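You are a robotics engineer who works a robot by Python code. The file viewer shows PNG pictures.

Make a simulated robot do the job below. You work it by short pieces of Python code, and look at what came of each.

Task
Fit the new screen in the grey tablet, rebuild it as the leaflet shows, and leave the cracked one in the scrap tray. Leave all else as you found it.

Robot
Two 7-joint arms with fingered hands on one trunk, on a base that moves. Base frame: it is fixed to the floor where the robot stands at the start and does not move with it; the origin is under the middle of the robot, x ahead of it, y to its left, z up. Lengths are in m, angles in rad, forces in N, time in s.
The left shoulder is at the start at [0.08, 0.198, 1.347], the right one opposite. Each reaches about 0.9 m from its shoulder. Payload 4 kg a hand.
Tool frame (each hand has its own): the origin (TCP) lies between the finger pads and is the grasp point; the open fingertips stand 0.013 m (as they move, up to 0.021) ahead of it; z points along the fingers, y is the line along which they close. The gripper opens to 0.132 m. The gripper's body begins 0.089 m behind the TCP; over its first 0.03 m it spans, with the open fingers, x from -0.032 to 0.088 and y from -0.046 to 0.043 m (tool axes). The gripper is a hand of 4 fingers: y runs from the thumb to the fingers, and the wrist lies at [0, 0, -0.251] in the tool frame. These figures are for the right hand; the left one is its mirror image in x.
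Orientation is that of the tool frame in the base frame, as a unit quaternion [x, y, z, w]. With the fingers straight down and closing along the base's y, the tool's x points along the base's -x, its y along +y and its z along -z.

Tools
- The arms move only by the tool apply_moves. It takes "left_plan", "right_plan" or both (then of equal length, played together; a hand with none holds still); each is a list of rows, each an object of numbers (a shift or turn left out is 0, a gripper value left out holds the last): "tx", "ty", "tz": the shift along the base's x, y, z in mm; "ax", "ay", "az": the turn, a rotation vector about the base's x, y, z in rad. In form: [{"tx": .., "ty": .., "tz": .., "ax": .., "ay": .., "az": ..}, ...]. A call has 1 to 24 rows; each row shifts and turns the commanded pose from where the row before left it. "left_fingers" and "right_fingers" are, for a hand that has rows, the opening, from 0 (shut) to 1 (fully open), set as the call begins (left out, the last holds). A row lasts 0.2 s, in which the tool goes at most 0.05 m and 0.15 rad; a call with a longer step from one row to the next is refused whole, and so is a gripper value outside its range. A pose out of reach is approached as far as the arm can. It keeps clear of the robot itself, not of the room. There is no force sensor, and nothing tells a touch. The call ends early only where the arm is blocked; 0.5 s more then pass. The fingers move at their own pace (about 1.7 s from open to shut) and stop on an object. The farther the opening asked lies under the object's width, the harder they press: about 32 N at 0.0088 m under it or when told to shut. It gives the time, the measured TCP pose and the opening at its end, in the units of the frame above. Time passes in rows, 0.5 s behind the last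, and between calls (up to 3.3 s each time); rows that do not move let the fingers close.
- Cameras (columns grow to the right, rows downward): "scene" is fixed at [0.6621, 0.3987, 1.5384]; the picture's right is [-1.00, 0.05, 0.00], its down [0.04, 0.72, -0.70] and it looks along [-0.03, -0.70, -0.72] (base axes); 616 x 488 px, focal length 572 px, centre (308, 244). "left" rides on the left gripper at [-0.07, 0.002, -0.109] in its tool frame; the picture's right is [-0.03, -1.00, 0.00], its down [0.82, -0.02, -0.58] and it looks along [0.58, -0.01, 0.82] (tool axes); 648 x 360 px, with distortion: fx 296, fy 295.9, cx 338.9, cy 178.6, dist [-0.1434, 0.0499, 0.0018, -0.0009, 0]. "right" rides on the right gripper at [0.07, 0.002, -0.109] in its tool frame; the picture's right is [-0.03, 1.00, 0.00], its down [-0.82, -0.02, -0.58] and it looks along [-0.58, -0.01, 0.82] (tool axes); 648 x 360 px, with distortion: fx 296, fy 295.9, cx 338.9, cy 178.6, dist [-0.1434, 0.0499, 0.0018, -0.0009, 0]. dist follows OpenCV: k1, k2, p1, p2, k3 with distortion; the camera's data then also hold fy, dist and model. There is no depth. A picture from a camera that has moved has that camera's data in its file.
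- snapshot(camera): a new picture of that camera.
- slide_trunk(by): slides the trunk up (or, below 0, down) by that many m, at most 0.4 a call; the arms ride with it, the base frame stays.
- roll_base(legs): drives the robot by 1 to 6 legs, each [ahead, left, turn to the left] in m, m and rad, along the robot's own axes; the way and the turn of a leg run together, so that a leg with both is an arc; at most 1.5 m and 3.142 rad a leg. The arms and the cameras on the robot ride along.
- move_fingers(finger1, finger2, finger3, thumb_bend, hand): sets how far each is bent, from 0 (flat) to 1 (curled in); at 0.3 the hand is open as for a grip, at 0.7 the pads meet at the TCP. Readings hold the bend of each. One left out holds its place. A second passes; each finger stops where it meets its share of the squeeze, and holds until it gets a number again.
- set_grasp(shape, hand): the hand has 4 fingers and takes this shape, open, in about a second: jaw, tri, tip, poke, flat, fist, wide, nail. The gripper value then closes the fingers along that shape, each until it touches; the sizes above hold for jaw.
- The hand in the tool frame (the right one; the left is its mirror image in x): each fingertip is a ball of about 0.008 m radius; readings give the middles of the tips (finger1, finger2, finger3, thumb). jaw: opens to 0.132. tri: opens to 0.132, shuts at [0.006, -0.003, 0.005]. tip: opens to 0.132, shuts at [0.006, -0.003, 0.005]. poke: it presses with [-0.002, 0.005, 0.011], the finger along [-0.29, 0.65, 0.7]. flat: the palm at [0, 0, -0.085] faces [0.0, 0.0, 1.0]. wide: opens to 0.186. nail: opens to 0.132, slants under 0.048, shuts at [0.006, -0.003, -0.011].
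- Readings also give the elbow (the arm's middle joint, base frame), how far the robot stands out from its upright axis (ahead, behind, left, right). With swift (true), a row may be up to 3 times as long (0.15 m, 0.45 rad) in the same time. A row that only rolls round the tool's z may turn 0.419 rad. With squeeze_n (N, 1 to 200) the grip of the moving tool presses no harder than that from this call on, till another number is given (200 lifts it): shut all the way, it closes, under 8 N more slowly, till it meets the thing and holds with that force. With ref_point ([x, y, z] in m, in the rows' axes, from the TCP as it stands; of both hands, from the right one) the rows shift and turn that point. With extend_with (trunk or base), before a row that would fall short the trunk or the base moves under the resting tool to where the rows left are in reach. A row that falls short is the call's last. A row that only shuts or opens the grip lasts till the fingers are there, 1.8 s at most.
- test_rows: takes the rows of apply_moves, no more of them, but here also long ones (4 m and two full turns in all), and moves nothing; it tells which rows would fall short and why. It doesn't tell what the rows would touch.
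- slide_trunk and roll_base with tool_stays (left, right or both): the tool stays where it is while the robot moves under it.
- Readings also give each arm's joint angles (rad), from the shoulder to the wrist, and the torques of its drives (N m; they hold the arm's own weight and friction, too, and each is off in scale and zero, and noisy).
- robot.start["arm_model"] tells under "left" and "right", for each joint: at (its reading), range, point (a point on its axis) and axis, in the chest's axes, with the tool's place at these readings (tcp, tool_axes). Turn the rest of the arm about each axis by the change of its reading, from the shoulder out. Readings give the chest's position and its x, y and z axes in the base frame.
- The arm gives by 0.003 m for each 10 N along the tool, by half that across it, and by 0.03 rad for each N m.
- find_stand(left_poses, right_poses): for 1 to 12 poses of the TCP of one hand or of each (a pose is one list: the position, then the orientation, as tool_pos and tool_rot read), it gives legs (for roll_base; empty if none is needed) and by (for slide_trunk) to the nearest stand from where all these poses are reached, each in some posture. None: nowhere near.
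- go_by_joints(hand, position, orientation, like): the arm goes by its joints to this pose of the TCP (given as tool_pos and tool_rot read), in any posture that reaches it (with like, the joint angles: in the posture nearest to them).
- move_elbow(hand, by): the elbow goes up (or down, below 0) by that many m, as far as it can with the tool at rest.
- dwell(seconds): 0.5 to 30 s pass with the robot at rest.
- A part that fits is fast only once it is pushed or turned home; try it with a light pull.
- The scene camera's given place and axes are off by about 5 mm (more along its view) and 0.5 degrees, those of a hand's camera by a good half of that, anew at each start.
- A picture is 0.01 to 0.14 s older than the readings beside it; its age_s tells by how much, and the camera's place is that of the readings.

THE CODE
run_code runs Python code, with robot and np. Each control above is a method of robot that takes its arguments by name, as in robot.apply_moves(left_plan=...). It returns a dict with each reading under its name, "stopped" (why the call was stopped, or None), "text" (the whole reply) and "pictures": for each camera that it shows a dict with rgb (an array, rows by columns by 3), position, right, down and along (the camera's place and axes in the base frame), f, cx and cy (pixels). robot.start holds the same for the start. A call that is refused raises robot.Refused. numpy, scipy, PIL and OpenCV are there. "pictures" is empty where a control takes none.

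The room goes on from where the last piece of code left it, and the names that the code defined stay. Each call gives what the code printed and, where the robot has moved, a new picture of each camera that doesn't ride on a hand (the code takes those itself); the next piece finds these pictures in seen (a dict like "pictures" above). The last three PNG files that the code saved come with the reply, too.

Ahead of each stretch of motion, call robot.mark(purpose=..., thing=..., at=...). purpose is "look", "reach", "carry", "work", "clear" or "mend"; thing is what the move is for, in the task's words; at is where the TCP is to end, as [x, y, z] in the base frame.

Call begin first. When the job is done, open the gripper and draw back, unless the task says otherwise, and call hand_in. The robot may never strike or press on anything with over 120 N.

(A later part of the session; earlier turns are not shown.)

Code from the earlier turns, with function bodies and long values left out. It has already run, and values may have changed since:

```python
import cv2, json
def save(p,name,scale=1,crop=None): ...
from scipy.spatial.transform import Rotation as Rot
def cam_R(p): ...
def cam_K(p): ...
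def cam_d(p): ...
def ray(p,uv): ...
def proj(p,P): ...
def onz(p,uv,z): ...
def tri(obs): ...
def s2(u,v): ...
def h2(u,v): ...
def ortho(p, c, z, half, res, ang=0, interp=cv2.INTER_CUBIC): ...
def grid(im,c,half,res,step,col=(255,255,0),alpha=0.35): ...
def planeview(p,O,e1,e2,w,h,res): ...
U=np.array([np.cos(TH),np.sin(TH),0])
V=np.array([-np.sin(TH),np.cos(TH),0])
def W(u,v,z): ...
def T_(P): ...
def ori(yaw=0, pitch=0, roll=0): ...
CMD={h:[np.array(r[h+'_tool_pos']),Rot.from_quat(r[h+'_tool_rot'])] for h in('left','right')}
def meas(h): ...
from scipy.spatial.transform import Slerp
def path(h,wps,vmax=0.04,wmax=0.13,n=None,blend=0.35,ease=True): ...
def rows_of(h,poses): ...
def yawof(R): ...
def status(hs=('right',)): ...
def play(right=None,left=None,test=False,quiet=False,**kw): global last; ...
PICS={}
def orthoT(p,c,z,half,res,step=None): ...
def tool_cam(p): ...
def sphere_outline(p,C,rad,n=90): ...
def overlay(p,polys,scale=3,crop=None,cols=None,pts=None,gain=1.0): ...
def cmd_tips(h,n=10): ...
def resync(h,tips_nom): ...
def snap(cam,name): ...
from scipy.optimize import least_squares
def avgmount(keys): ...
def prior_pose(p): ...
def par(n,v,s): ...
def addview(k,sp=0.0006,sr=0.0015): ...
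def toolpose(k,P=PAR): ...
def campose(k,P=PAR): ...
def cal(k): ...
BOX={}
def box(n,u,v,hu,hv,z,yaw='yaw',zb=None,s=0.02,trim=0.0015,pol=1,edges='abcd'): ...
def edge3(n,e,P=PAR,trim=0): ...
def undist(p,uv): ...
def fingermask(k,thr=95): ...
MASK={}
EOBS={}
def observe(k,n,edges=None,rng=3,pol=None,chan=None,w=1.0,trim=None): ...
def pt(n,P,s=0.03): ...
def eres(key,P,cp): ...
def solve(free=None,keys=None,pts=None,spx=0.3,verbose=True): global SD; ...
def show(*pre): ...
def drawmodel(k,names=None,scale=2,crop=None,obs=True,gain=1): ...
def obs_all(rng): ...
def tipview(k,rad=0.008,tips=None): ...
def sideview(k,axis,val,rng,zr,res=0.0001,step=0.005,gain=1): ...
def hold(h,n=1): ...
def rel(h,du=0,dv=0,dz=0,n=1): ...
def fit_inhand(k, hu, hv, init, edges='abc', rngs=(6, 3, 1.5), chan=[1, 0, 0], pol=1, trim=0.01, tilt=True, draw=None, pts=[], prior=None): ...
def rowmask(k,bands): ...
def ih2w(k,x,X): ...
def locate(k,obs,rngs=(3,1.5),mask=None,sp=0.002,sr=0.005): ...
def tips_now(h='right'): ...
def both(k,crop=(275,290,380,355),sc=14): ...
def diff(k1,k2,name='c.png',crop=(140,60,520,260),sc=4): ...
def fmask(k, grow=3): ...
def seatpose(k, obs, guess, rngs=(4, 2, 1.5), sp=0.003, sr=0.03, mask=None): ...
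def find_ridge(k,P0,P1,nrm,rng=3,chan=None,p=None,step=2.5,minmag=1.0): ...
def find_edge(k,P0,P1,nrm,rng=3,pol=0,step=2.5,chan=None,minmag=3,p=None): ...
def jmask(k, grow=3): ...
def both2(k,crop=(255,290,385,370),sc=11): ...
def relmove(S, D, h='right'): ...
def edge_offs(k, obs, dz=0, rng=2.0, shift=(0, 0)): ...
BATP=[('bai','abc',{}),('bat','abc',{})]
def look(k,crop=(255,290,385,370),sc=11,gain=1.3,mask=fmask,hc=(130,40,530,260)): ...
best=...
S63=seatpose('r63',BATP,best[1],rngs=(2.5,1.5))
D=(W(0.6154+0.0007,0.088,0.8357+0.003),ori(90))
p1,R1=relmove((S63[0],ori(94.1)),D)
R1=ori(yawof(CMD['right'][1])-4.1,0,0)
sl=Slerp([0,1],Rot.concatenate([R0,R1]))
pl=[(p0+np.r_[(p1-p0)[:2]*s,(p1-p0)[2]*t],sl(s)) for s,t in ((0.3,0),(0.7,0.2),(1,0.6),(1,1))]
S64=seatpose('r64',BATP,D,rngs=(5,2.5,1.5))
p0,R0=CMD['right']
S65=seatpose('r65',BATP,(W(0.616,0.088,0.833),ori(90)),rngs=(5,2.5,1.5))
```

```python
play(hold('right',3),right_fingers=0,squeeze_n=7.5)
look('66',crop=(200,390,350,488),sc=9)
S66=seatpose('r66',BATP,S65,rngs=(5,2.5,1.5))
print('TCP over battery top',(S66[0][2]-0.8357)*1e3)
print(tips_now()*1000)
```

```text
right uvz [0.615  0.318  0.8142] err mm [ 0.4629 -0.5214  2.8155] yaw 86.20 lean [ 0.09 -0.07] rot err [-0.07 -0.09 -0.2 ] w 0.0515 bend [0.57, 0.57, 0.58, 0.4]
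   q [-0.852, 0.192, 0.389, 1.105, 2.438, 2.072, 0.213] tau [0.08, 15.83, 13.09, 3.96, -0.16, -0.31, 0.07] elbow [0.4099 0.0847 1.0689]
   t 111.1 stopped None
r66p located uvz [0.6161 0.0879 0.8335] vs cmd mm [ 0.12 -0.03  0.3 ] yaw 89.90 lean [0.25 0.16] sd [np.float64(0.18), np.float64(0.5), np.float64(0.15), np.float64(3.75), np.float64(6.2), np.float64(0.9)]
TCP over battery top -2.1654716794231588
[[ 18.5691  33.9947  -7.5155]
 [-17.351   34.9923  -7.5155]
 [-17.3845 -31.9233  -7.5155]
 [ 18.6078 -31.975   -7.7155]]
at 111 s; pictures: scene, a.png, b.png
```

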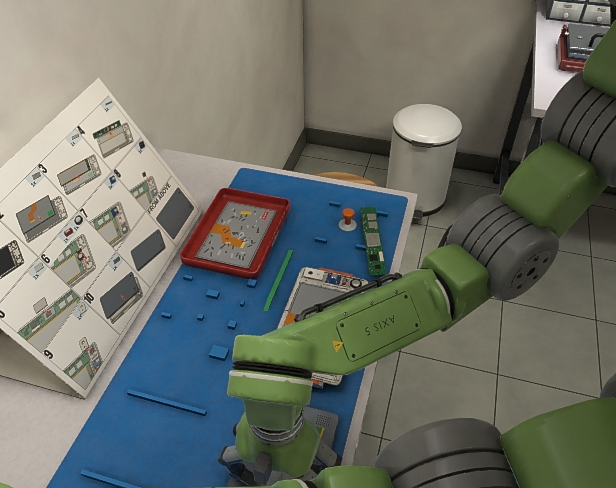

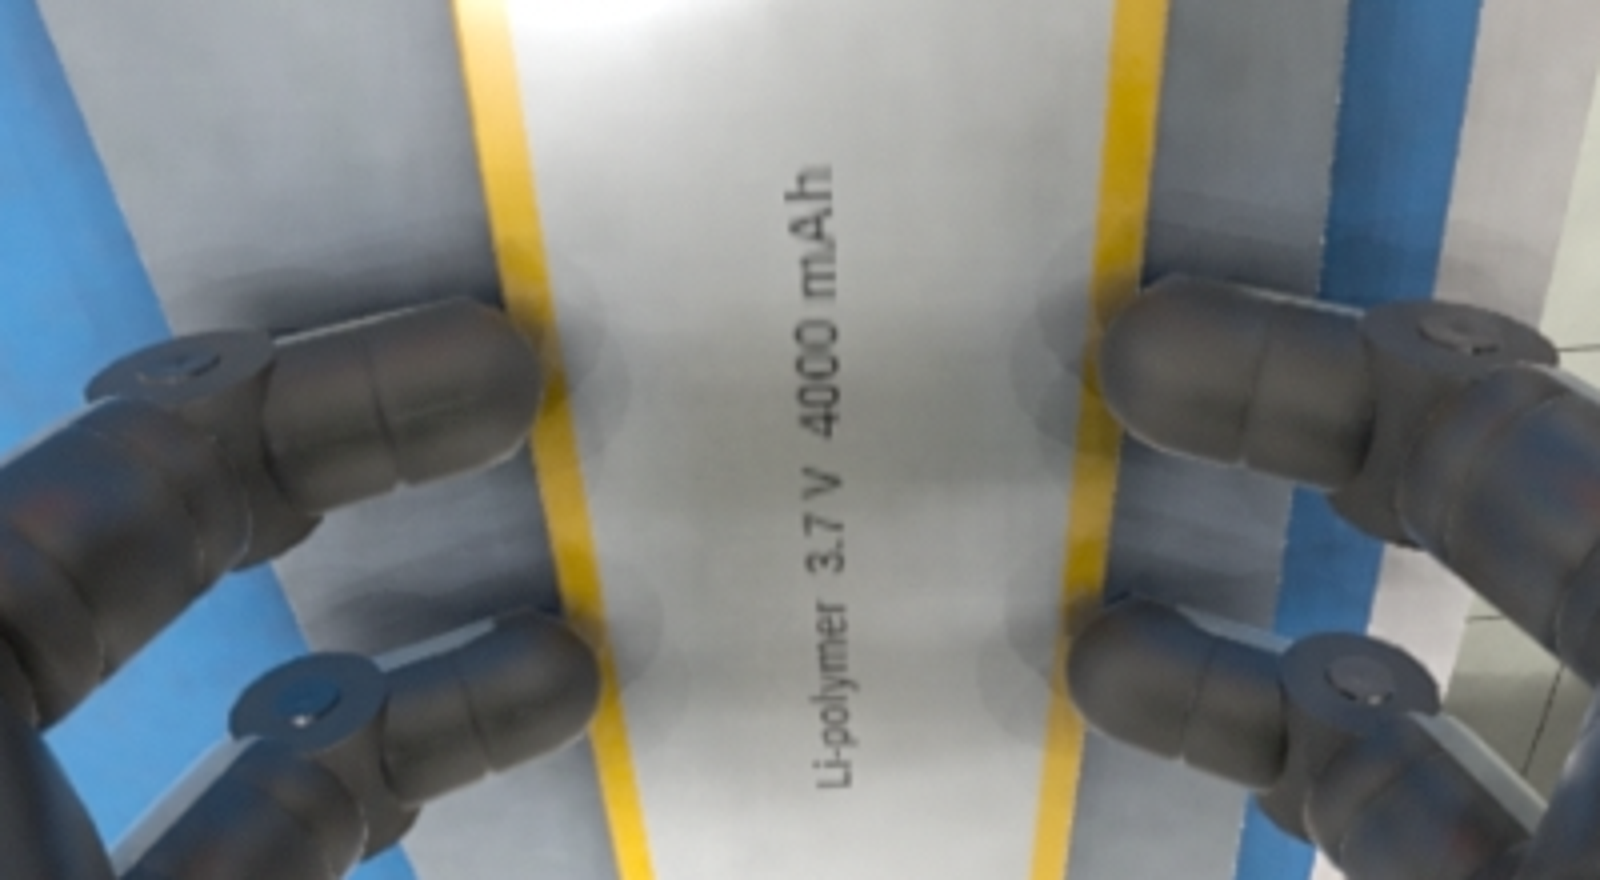

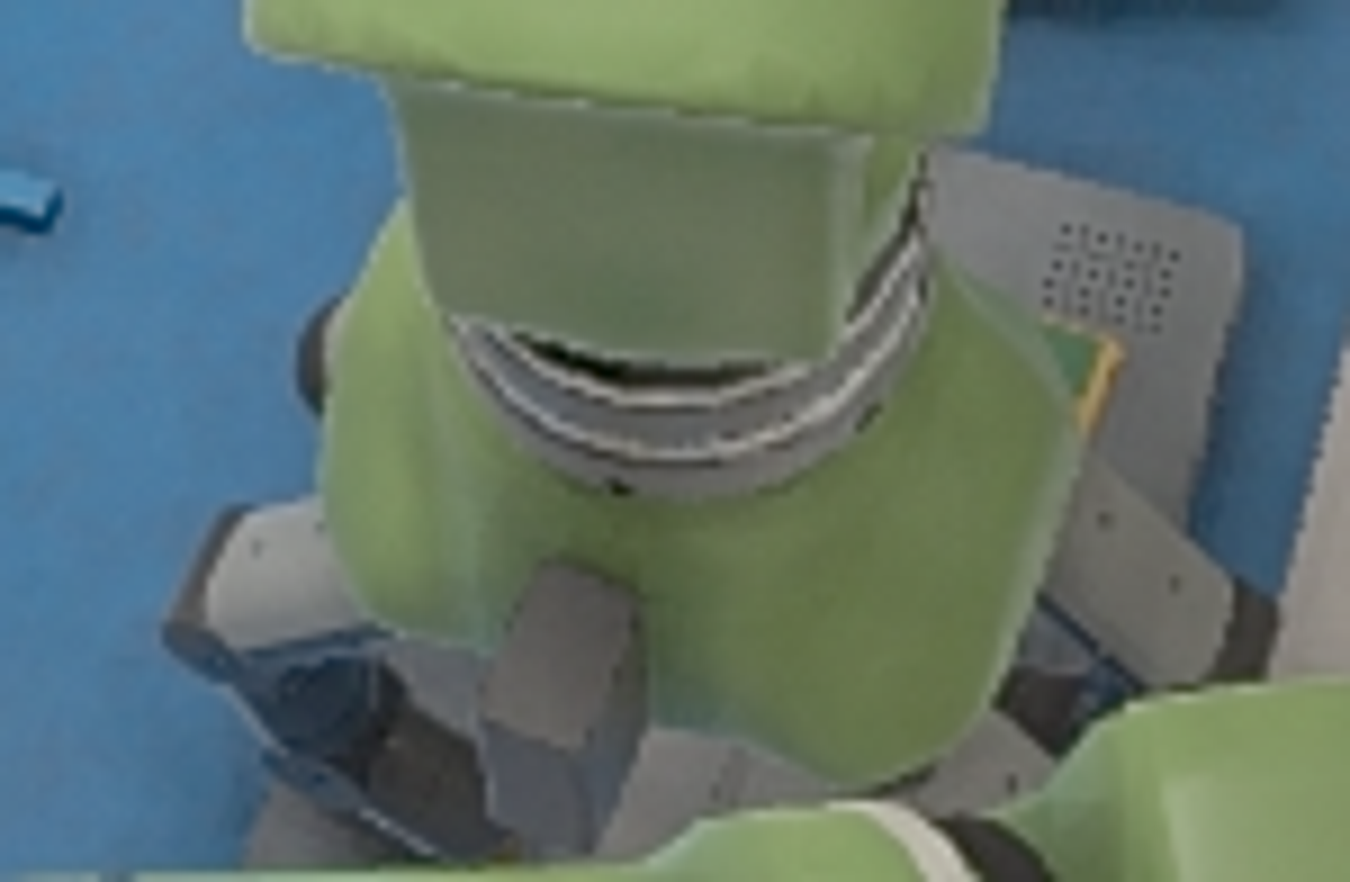

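```python
robot.mark(purpose='carry',thing='battery',at=list(S66[0]))
p0,R0=CMD['right']
play([(p0+[0,0,z],R0) for z in (0.002,0.004,0.007,0.011)])
look('67',crop=(200,390,350,488),sc=9)
S67=seatpose('r67',BATP,S66,rngs=(5,2.5,1.5))
print('TCP over battery top',(S67[0][2]-0.8357)*1e3)
print(tips_now()*1000)
```

```text
right uvz [0.614  0.3183 0.8225] err mm [-0.5844 -0.2508  0.1155] yaw 86.20 lean [ 0.18 -0.14] rot err [-0.14 -0.18 -0.2 ] w 0.0519 bend [0.57, 0.57, 0.58, 0.4]
   q [-0.853, 0.18, 0.412, 1.117, 2.414, 2.11, 0.194] tau [0.06, 18.62, 16.41, 5.52, -0.14, -0.01, -0.05] elbow [0.4077 0.0846 1.0643]
   t 112.2 stopped None
r67p located uvz [0.616  0.088  0.8337] vs cmd mm [-0.08  0.07  0.14] yaw 89.90 lean [-0.08  0.19] sd [np.float64(0.18), np.float64(0.5), np.float64(0.15), np.float64(3.76), np.float64(6.16), np.float64(0.91)]
TCP over battery top -2.0288866310363973
[[ 18.5691  33.9947  -7.5155]
 [-17.3698  33.9155  -7.5155]
 [-17.3845 -31.9233  -7.5155]
 [ 18.6078 -31.975   -7.7155]]
at 112 s; pictures: scene, a.png, b.png
```

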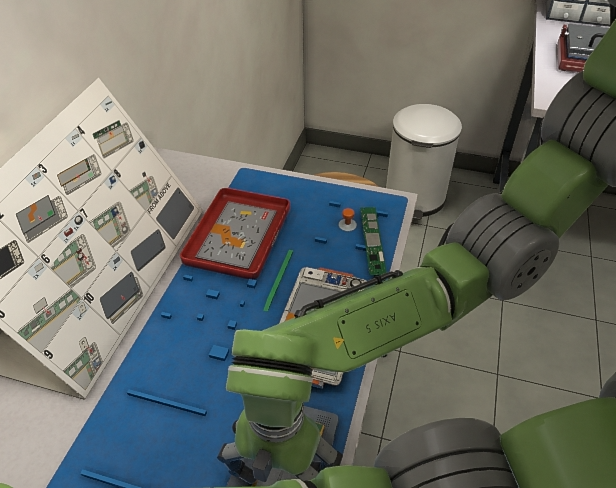

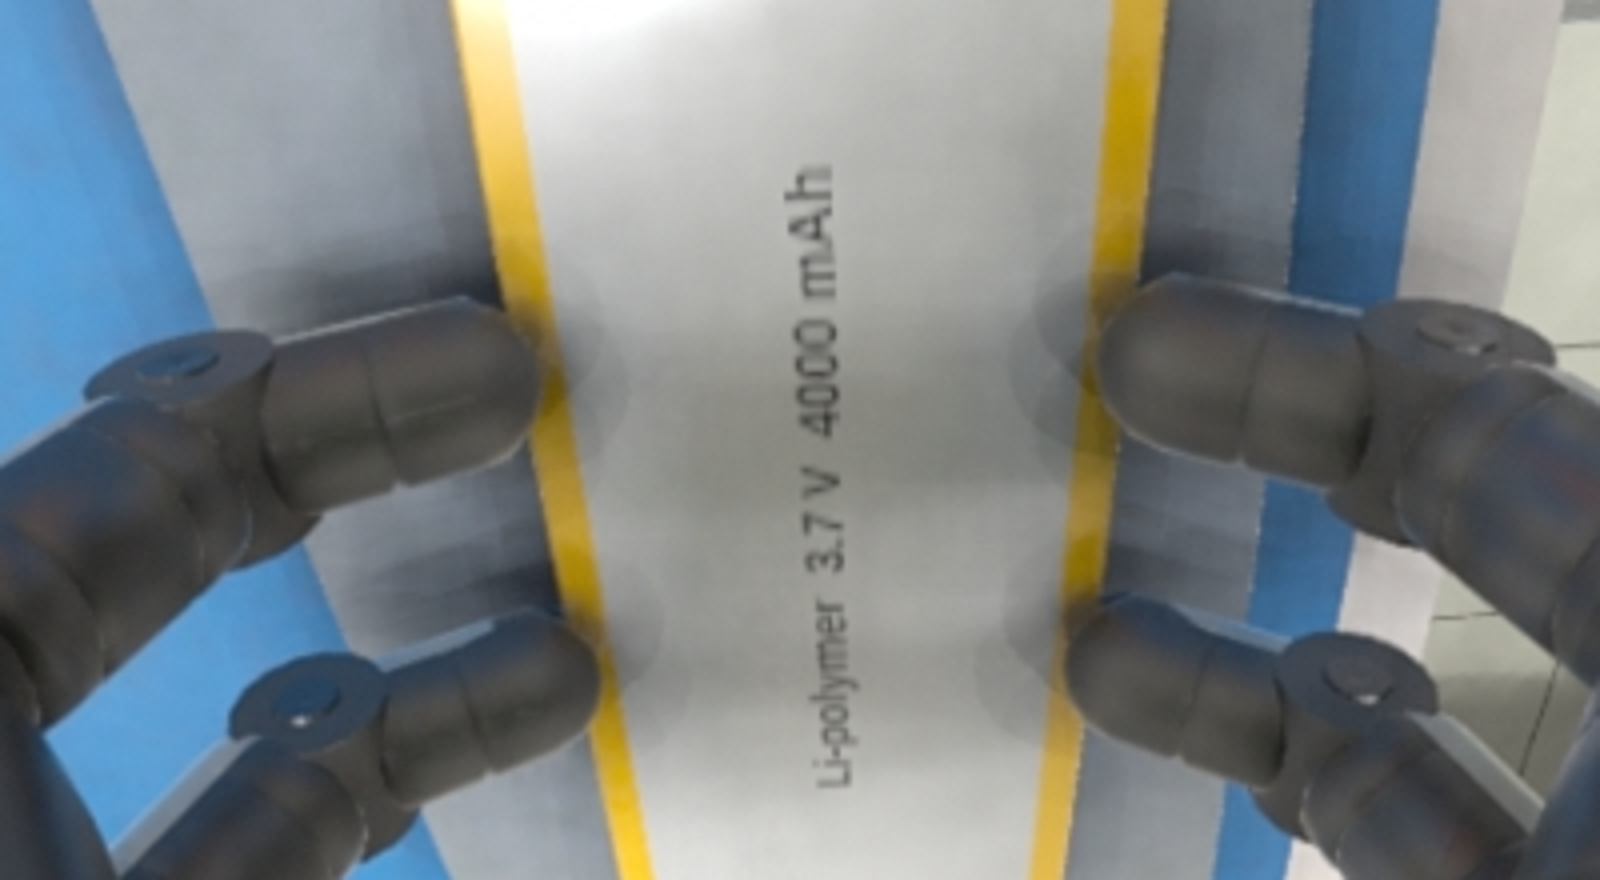

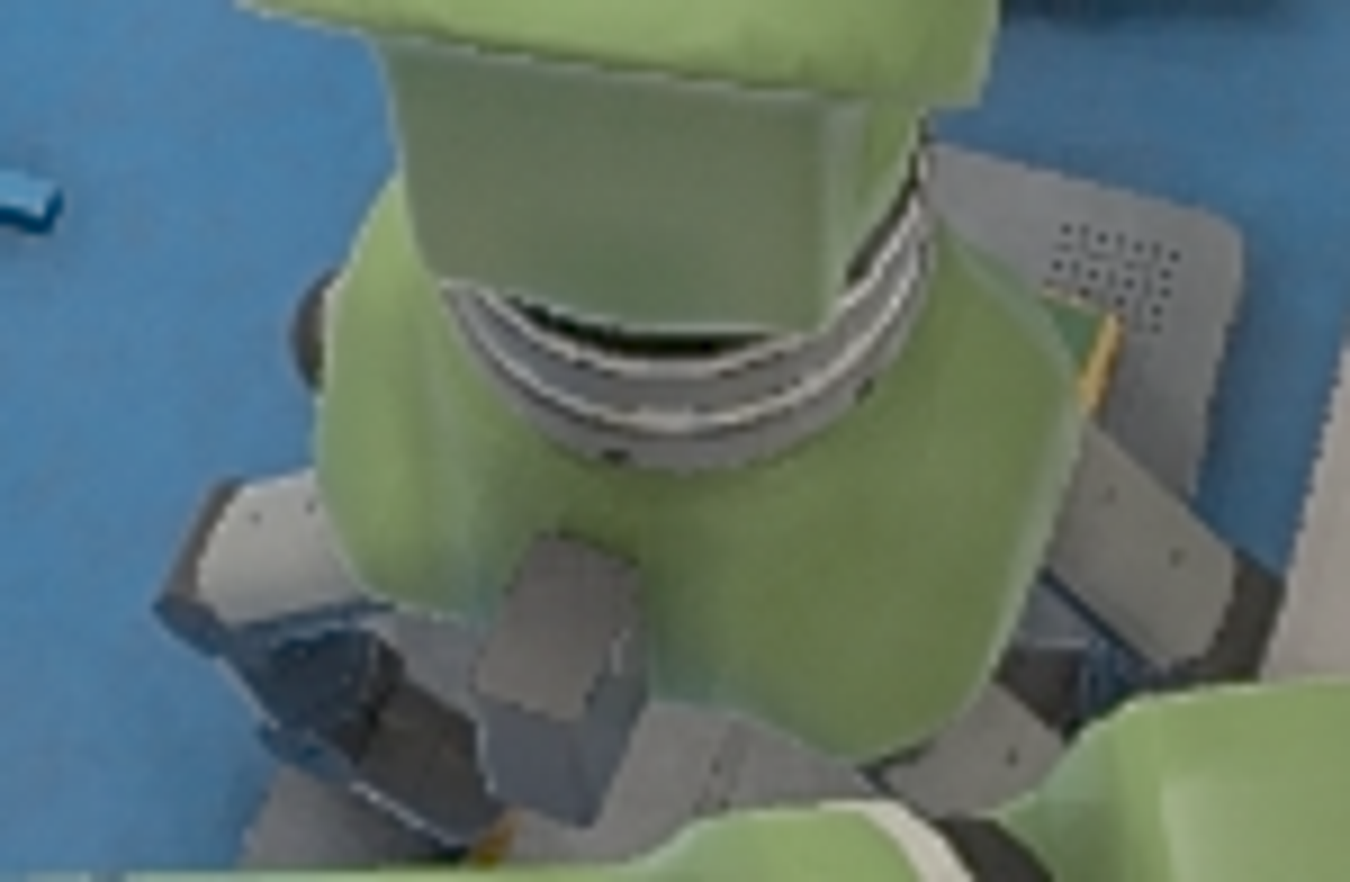

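```python
p0,R0=CMD['right'];u0=T_(p0)
R2=ori(90.0,0,0.2)
pl=path('right',[(W(u0[0],u0[1]-0.008,0.853),R0),(W(0.616,0.22,0.86),ori(88,0,0.1)),(W(0.6163,0.10,0.858),R2),(W(0.6163,0.0884,0.8445),R2)],vmax=0.018)
print(len(pl))
play(pl)
look('68')
S68=seatpose('r68',BATP,S67,rngs=(5,2.5,1.5))
print(tips_now()*1000)
save(overlay(PICS['r68'],[],2,gain=1.2),'c.png')
```

```text
18
right uvz [0.615  0.0879 0.8448] err mm [-1.3128 -0.4597  0.3   ] yaw 89.98 lean [-0.16 -0.03] rot err [-0.23  0.16 -0.02] w 0.0521 bend [0.57, 0.57, 0.58, 0.4]
   q [-0.367, -0.391, 0.723, 1.51, 2.279, 2.33, -0.497] tau [-0.35, 9.35, 14.69, 5.39, -0.12, -0.01, 0.02] elbow [ 0.3298 -0.0178  1.0488]
   t 116.2 stopped None
r68p located uvz [0.6162 0.0879 0.834 ] vs cmd mm [ 0.16 -0.07  0.3 ] yaw 89.90 lean [-0.26  0.86] sd [np.float64(0.18), np.float64(0.51), np.float64(0.15), np.float64(3.71), np.float64(6.14), np.float64(0.9)]
[[ 18.0102  33.8422  -7.1629]
 [-17.9461  33.9745  -7.0374]
 [-17.9422 -31.9965  -7.2374]
 [ 18.0477 -32.0344  -7.163 ]]
at 116 s; pictures: scene, a.png, b.png, c.png
```

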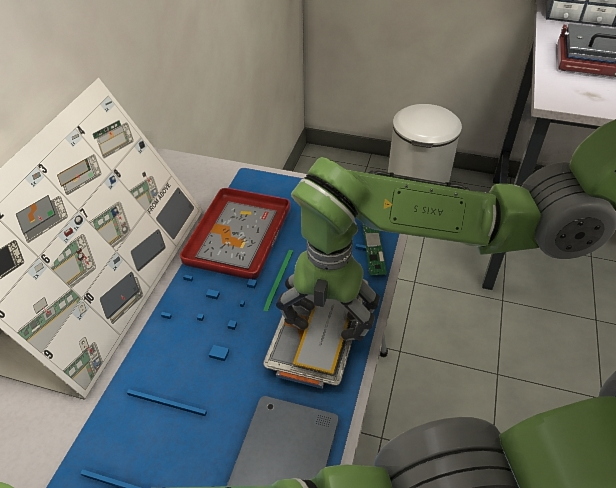

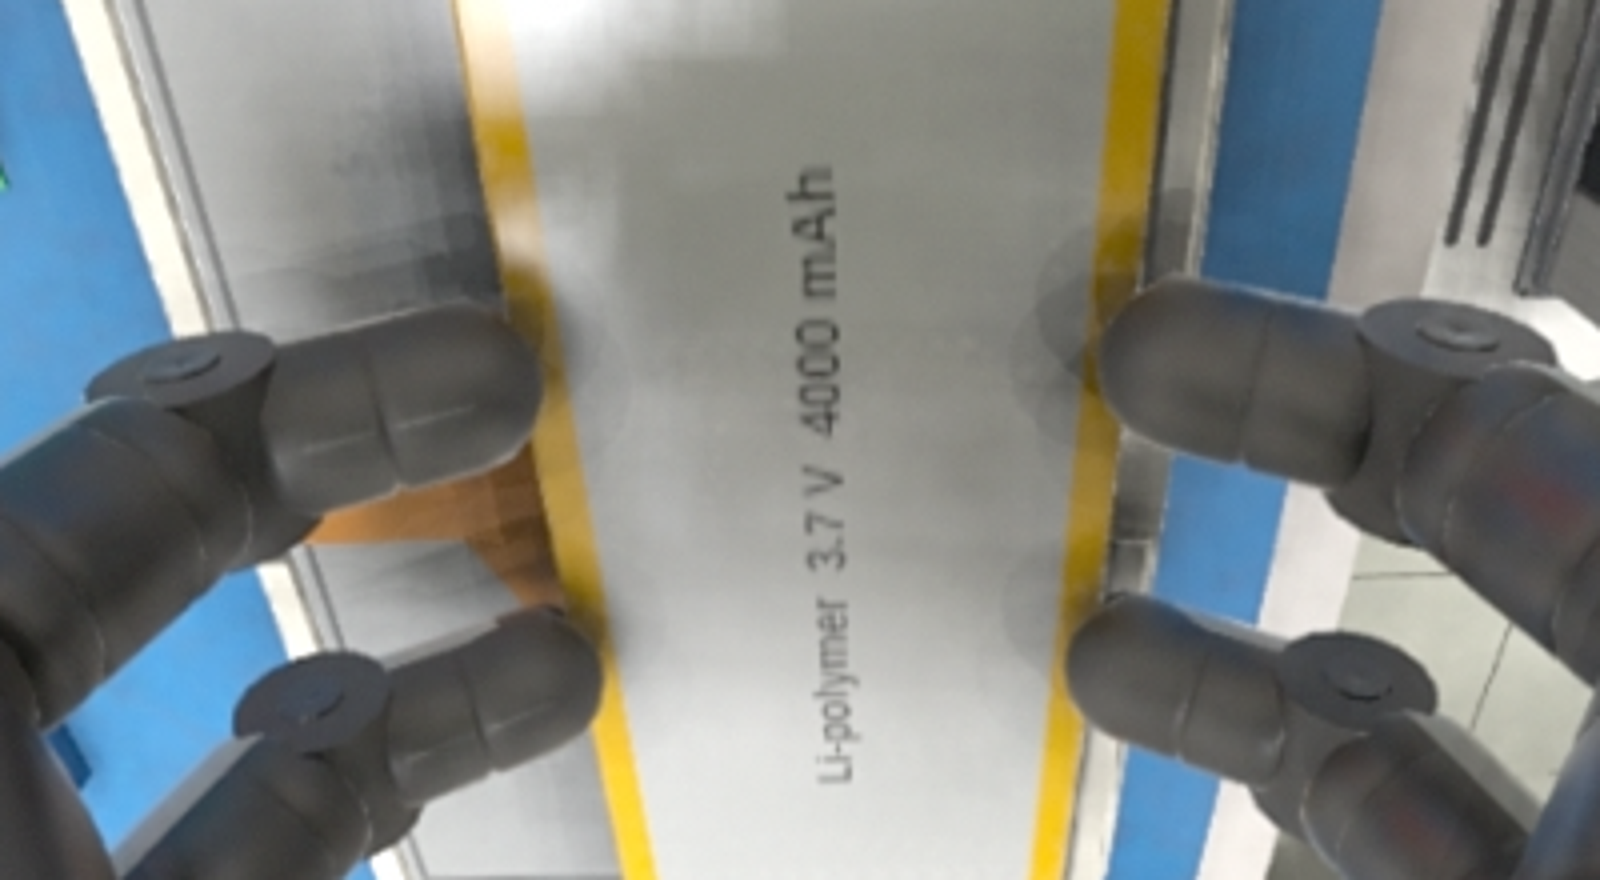

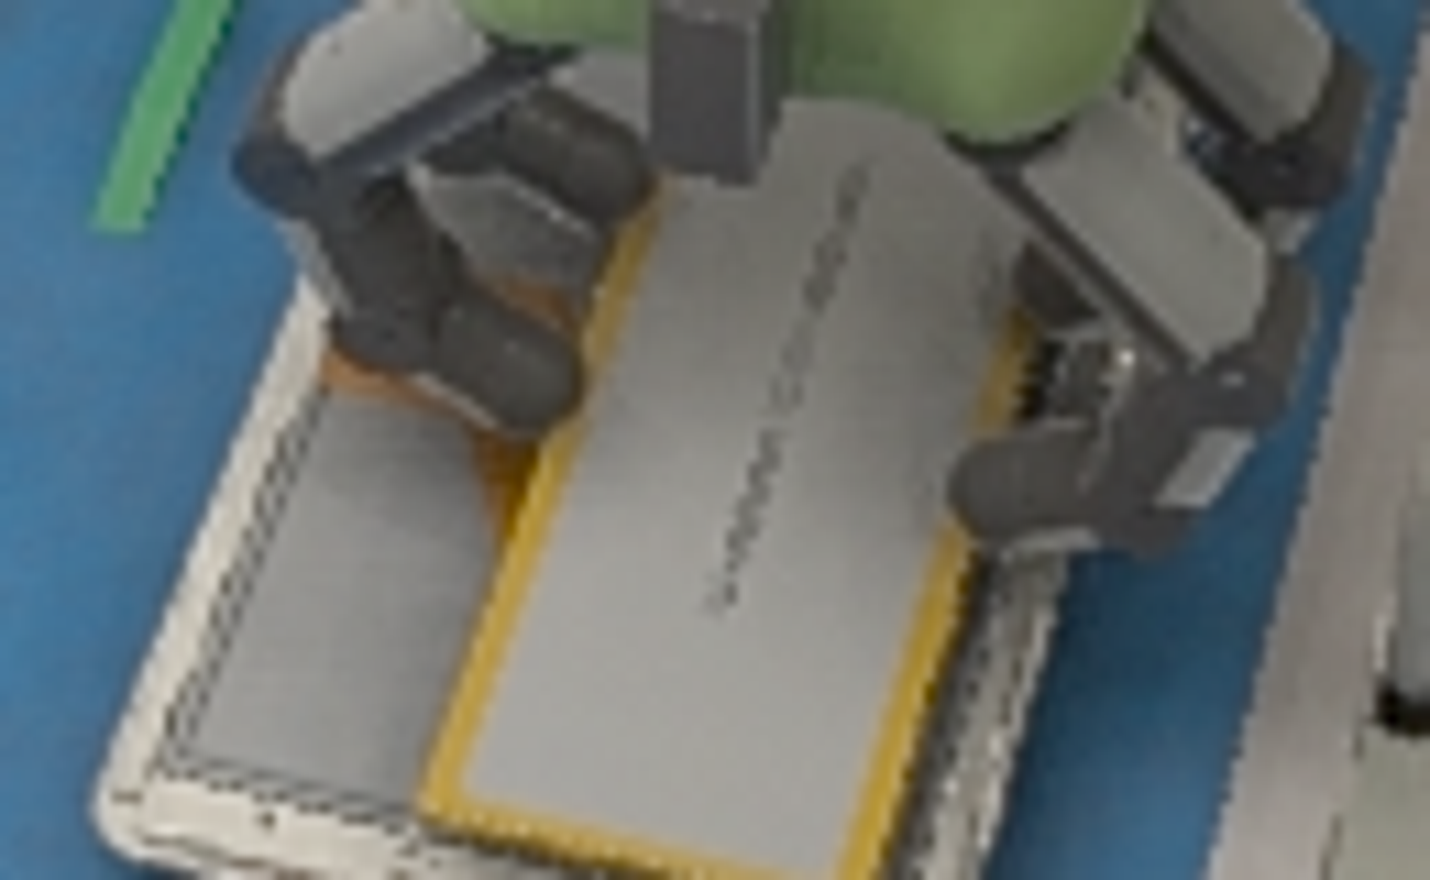

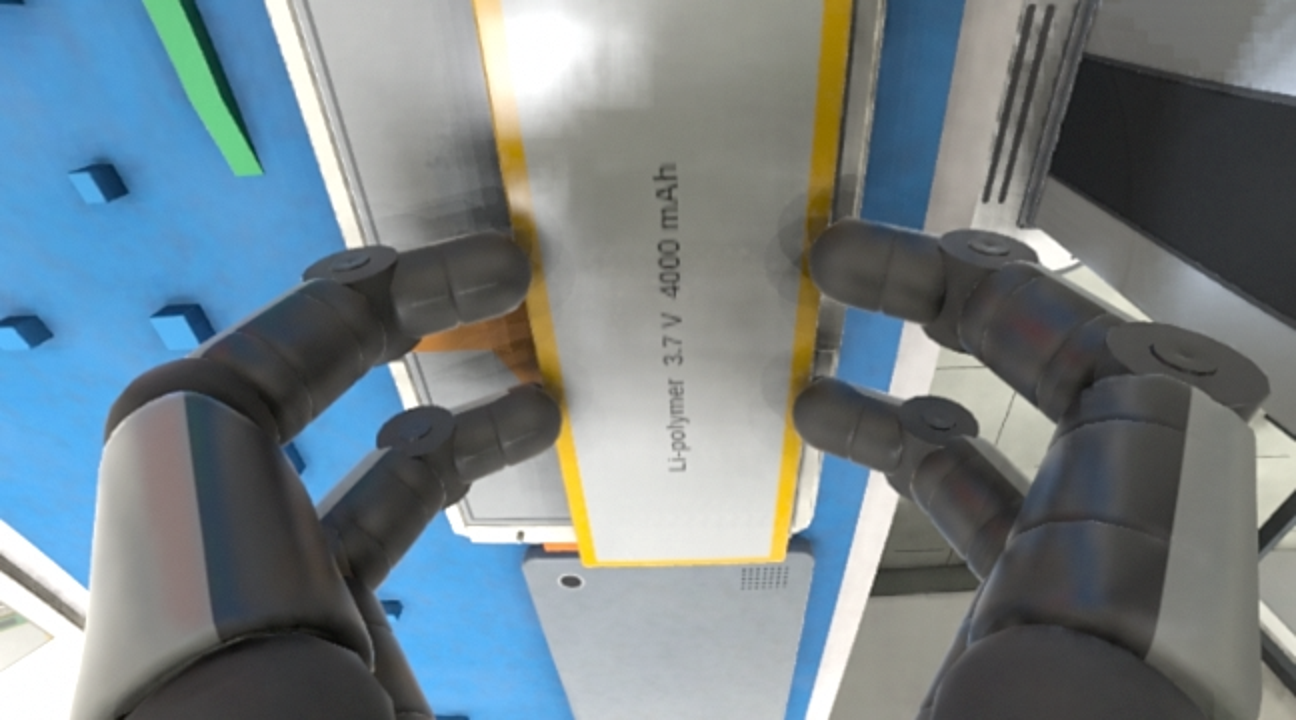

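```python
def partmask(k,n,grow=3,dz=0.004):
    # add the held part's outline (from its seat fit) to the mask of picture k
    p=cal(k+'p');P=[]
    for e in 'abcd':
        P0,P1,_=edge3(n,e)
        for d in (0,-dz):
            uv=proj(p,P0+np.linspace(0,1,40)[:,None]*(P1-P0)+[0,0,d]);P.append(uv[uv[:,0]>-1e3])
    mk=np.zeros((360,648),np.uint8);cv2.fillConvexPoly(mk,cv2.convexHull(np.vstack(P).astype(np.int32)),1)
    MASK[k]=np.maximum(MASK[k],cv2.dilate(mk,np.ones((2*grow+1,)*2,np.uint8)))
ST2=[('k4',None,{'w':0.6}),('k6',None,{'w':0.6}),('k8',None,{'w':0.6}),('mat','c',{}),('frm','ac',{}),('sl','ab',{}),('f1','b',{})]
partmask('r68','bat')
L68=locate('r68',ST2)
print('to seat mm',T_(S68[0]-L68[0])*1e3)
save(drawmodel('r68',['k4','k6','k8','cvp','mat','frm','sl','f1'],scale=2),'a.png')
BS=[('bai','abc',{}),('bat','abc',{})]
for k in ('s11','s13','s15'): print(k,edge_offs(k,BS))
dd=T_(S68[0]-L68[0])
print('s68',edge_offs('s68',BS,dz=-dd[2]))
p=cal('s58');save(overlay(cal('s57'),[],16,(262,355,352,392),gain=1.3),'b.png')
```

```text
r68 located uvz [0.6164 0.0886 0.8435] vs cmd mm [ 0.11  0.18 -1.04] yaw 89.96 lean [0.04 0.23] sd [np.float64(0.08), np.float64(0.11), np.float64(0.1), np.float64(1.3), np.float64(0.84), np.float64(0.78)]
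to seat mm [-0.2235 -0.626  -9.4887]
s11 {'baia': (-0.04, 30), 'baib': (0.03, 11), 'baic': (0.13, 30), 'bata': (0.19, 25), 'batb': (1.44, 9), 'batc': (-0.38, 30)}
s13 {'baia': (-0.05, 30), 'baib': (0.05, 11), 'baic': (0.22, 30), 'bata': (0.2, 25), 'batb': (1.44, 9), 'batc': (-0.37, 30)}
s15 {'baia': (-0.07, 24), 'baib': (0.03, 11), 'baic': (0.25, 25), 'bata': (0.17, 23), 'batb': (1.47, 9), 'batc': (-0.29, 25)}
s68 {'baia': (0.06, 22), 'baib': (0.4, 11), 'baic': (0.18, 19), 'bata': (0.18, 22), 'batb': (2.04, 9), 'batc': (-0.28, 20)}
at 116 s; pictures: a.png, b.png
```

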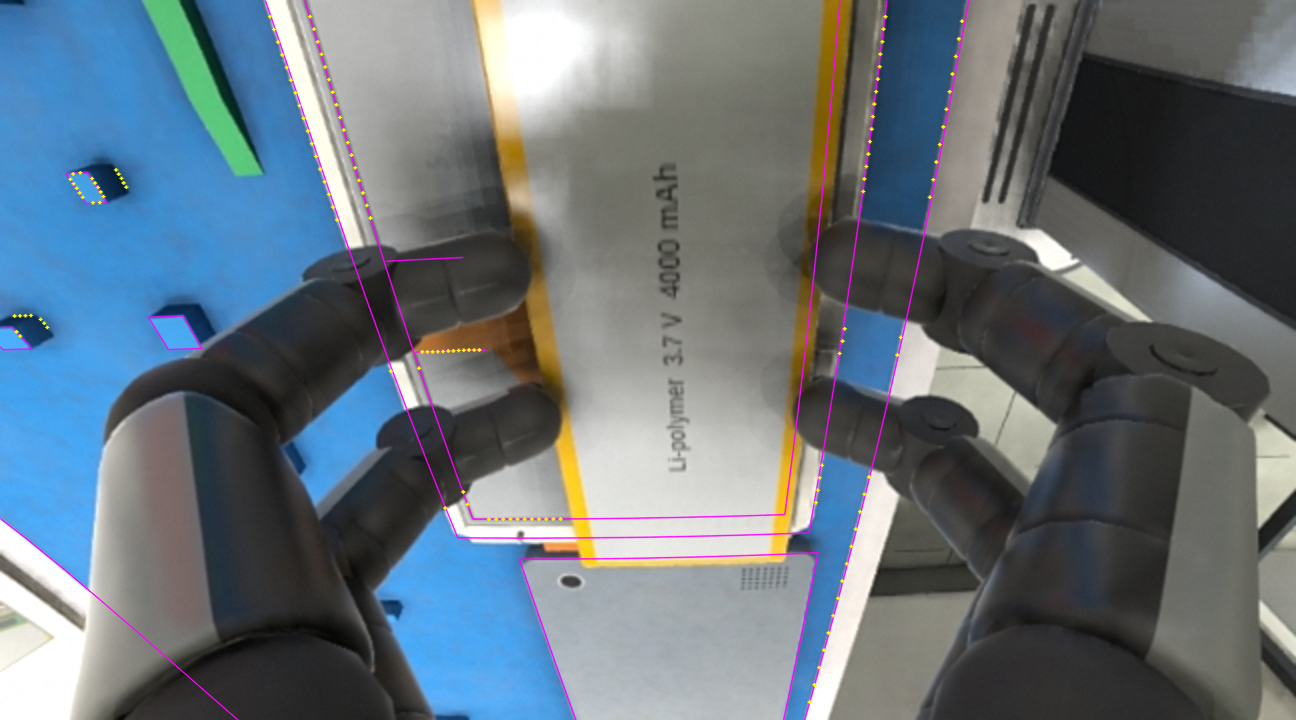

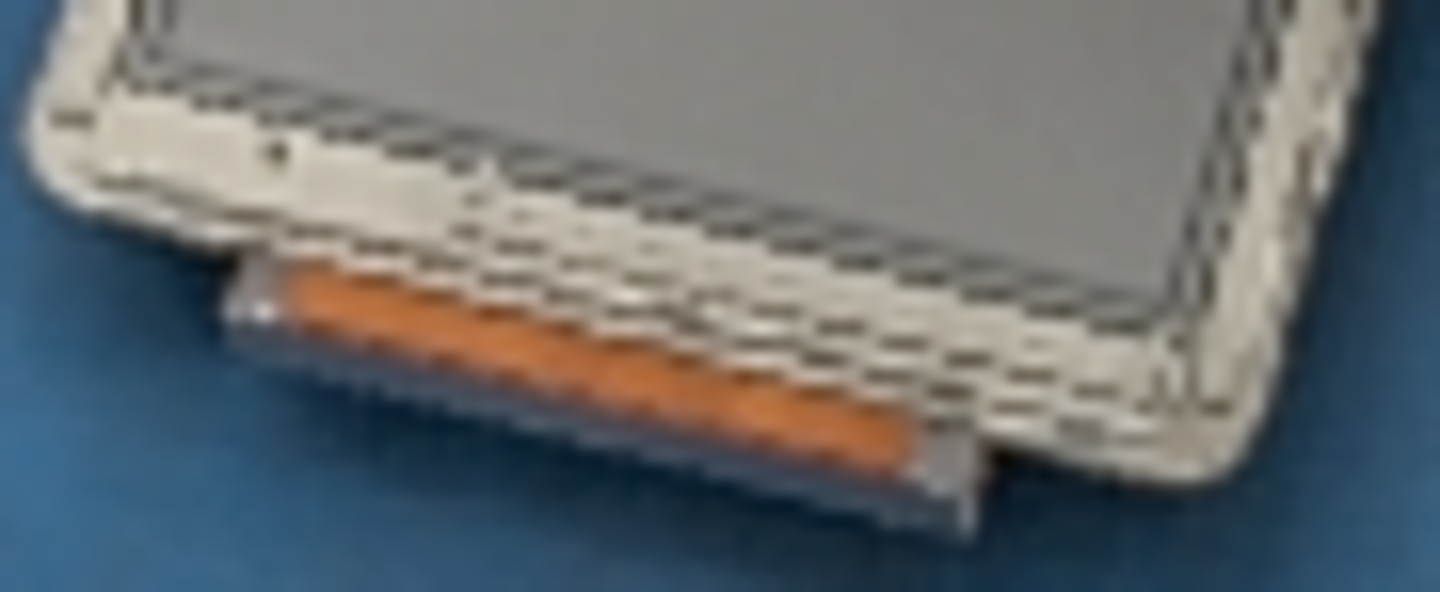

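```python
def partpose(k,S,L,obs,sobs,ref,cen,ws=1.0,draw=None,srng=1.5):
    # offset of the held part from its seat (table frame, mm / deg) from the hand picture r<k> and the scene picture s<k>
    kr,ks='r'+k,'s'+k;C=W(*cen)
    Rw=L[1]*S[1].inv();x=np.r_[L[0]+Rw.apply(C-S[0])-C,Rw.as_rotvec()]
    tf=lambda x,P:C+x[:3]+Rot.from_rotvec(x[3:]).apply(P-C)
    ph,ps_=cal(kr),cal(ks);bias=edge_offs(ref,sobs)
    H=[(edge3(n,e)[:2],v[1],v[2]) for (kk,n,e),v in EOBS.items() if kk==kr+'p' and n in [o[0] for o in obs]]
    def res(p,E,un,x):
        o=np.array(p['position']);R=np.array([p['right'],p['down'],p['along']])
        l=np.cross(R@(tf(x,E[0])-o),R@(tf(x,E[1])-o));l/=np.hypot(l[0],l[1]);return (un@l[:2]+l[2])*p['f']
    for it in range(2):
        Sx=[];allp=[]
        for n,es,kw in sobs:
            B=BOX[n]
            for e in (es or B['edges']):
                if n+e not in bias: continue
                P0,P1,nr=edge3(n,e,trim=B['trim']);b=(U if e in 'ac' else V)*bias[n+e][0]*1e-3;P0=P0+b;P1=P1+b
                uv=find_edge(ks,tf(x,P0),tf(x,P1),nr,srng,kw.get('pol',B['pol']),chan=kw.get('chan',B.get('chan')),p=ps_)
                if len(uv)>=3: Sx.append(((P0,P1),undist(ps_,uv),ws/np.sqrt(1+len(uv)/4)));allp+=list(uv)
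        f=lambda x:np.concatenate([res(ph,E,un,x)*w/0.15 for E,un,w in H]+[res(ps_,E,un,x)*w/0.15 for E,un,w in Sx])
        so=least_squares(f,x,loss='cauchy',f_scale=0.7,x_scale=1e-3);x=so.x
    sd=np.sqrt(np.diag(np.linalg.inv(so.jac.T@so.jac)))
    t=T_(x[:3])*1e3;r=np.degrees(T_(x[3:]))
    print(k,'part off seat: uvz mm',t.round(2),'rot about u,v,z deg',r.round(2),'sd',(sd[:3]*1e3).round(2),np.degrees(sd[3:]).round(2),'n scene',len(allp))
    if draw: save(overlay(ps_,[],9,(250,255,385,395),pts=allp,gain=1.3),draw)
    return t,r
BATC=(0.6154,0.088,0.8357)
t,r=partpose('68',S68,L68,BATP,[('bai','abc',{}),('bat','ac',{})],'s11',BATC,draw='a.png')
```

```text
68 part off seat: uvz mm [0.21 0.11 9.6 ] rot about u,v,z deg [-0.46 -0.34  0.06] sd [0.05 0.1  0.06] [0.08 0.18 0.03] n scene 93
at 116 s; pictures: a.png
```

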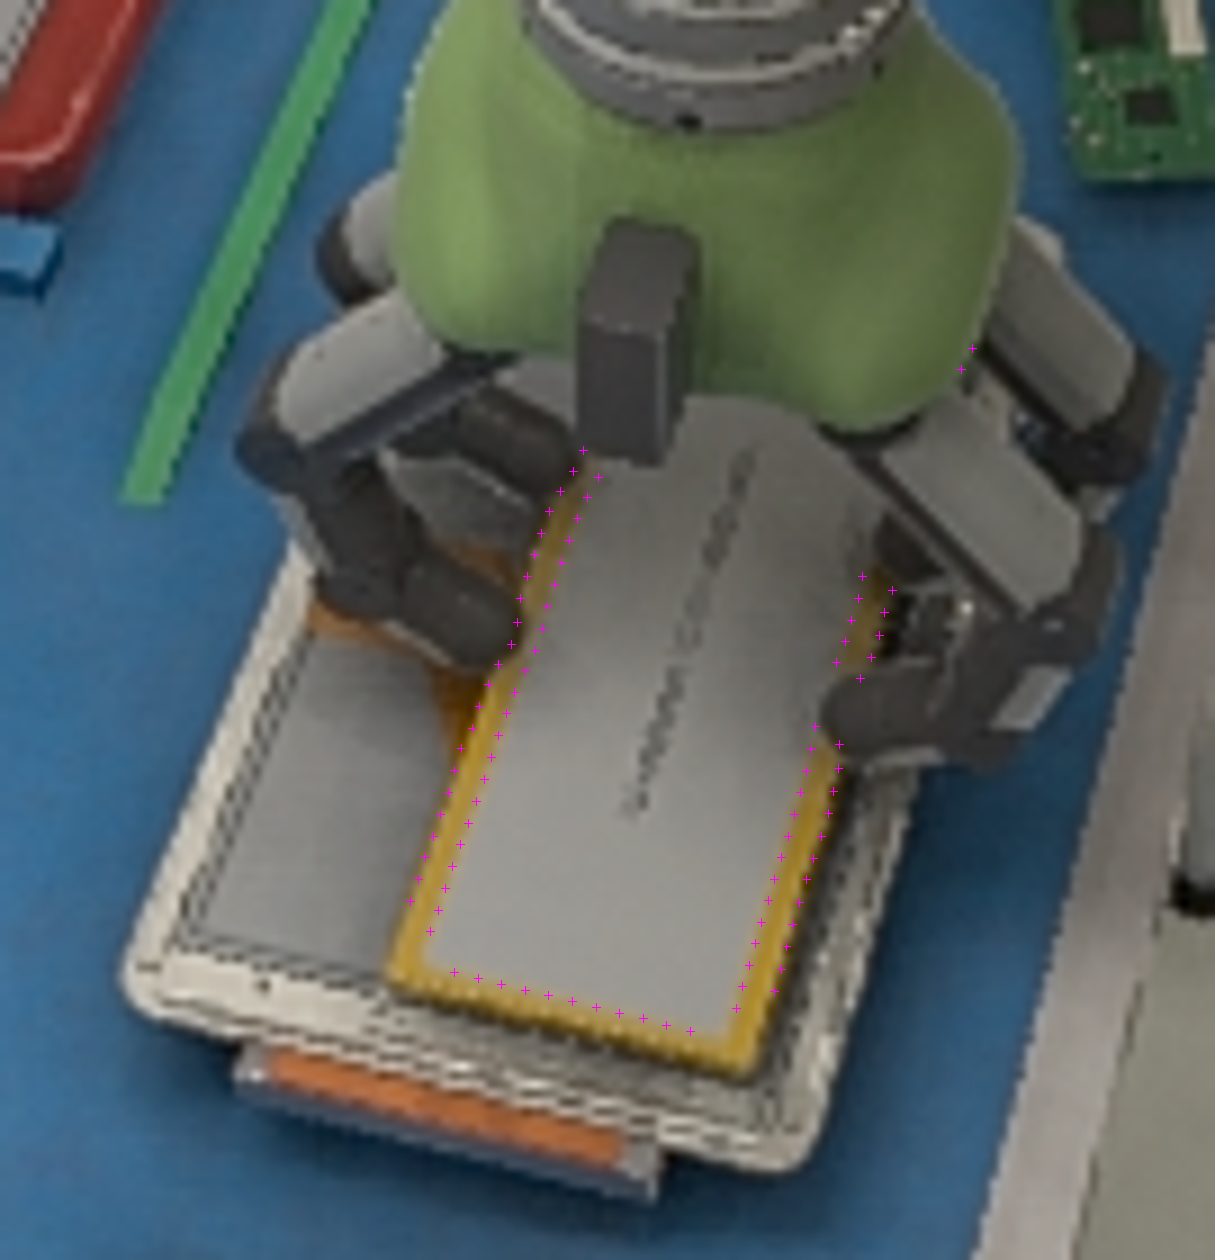

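```python
p0,R0=CMD['right']
R2=ori(90.0,0,0.6)
play([(p0+W(0,0,-0.003),ori(90,0,0.5)),(p0+W(0,0,-0.0056),R2)])
def batcheck(k,Sg):
    look(k)
    S=seatpose('r'+k,BATP,Sg,rngs=(4,2,1.5));partmask('r'+k,'bat');L=locate('r'+k,ST2)
    t,r=partpose(k,S,L,BATP,[('bai','abc',{}),('bat','ac',{})],'s11',BATC)
    print(tips_now()*1000);return S,L,t,r
S69,L69,t,r=batcheck('69',S68)
```

```text
right uvz [0.6172 0.0866 0.8381] err mm [ 0.8559 -1.8222 -0.8   ] yaw 90.14 lean [0.08 0.51] rot err [-0.09 -0.08  0.14] w 0.0521 bend [0.57, 0.57, 0.58, 0.4]
   q [-0.358, -0.387, 0.696, 1.517, 2.313, 2.293, -0.48] tau [0.59, 10.09, 13.68, 5.37, -0.03, 0.06, 0.01] elbow [ 0.3274 -0.023   1.0507]
   t 116.9 stopped None
r69p located uvz [0.6162 0.0879 0.834 ] vs cmd mm [ 0.02 -0.03  0.01] yaw 89.90 lean [-0.36  0.84] sd [np.float64(0.18), np.float64(0.51), np.float64(0.15), np.float64(3.69), np.float64(6.13), np.float64(0.89)]
r69 located uvz [0.6162 0.0876 0.8368] vs cmd mm [-0.08 -0.78 -2.14] yaw 90.06 lean [0.28 0.67] sd [np.float64(0.08), np.float64(0.11), np.float64(0.09), np.float64(1.23), np.float64(0.91), np.float64(0.79)]
69 part off seat: uvz mm [ 0.   -0.99  2.92] rot about u,v,z deg [ 0.07 -0.66  0.14] sd [0.05 0.1  0.06] [0.08 0.18 0.03] n scene 95
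[[ 17.9937  33.9367  -7.1888]
 [-17.9969  33.9745  -7.1119]
 [-17.9923 -31.9965  -7.112 ]
 [ 17.9983 -32.0344  -7.1889]]
at 117 s; pictures: scene, a.png, b.png
```

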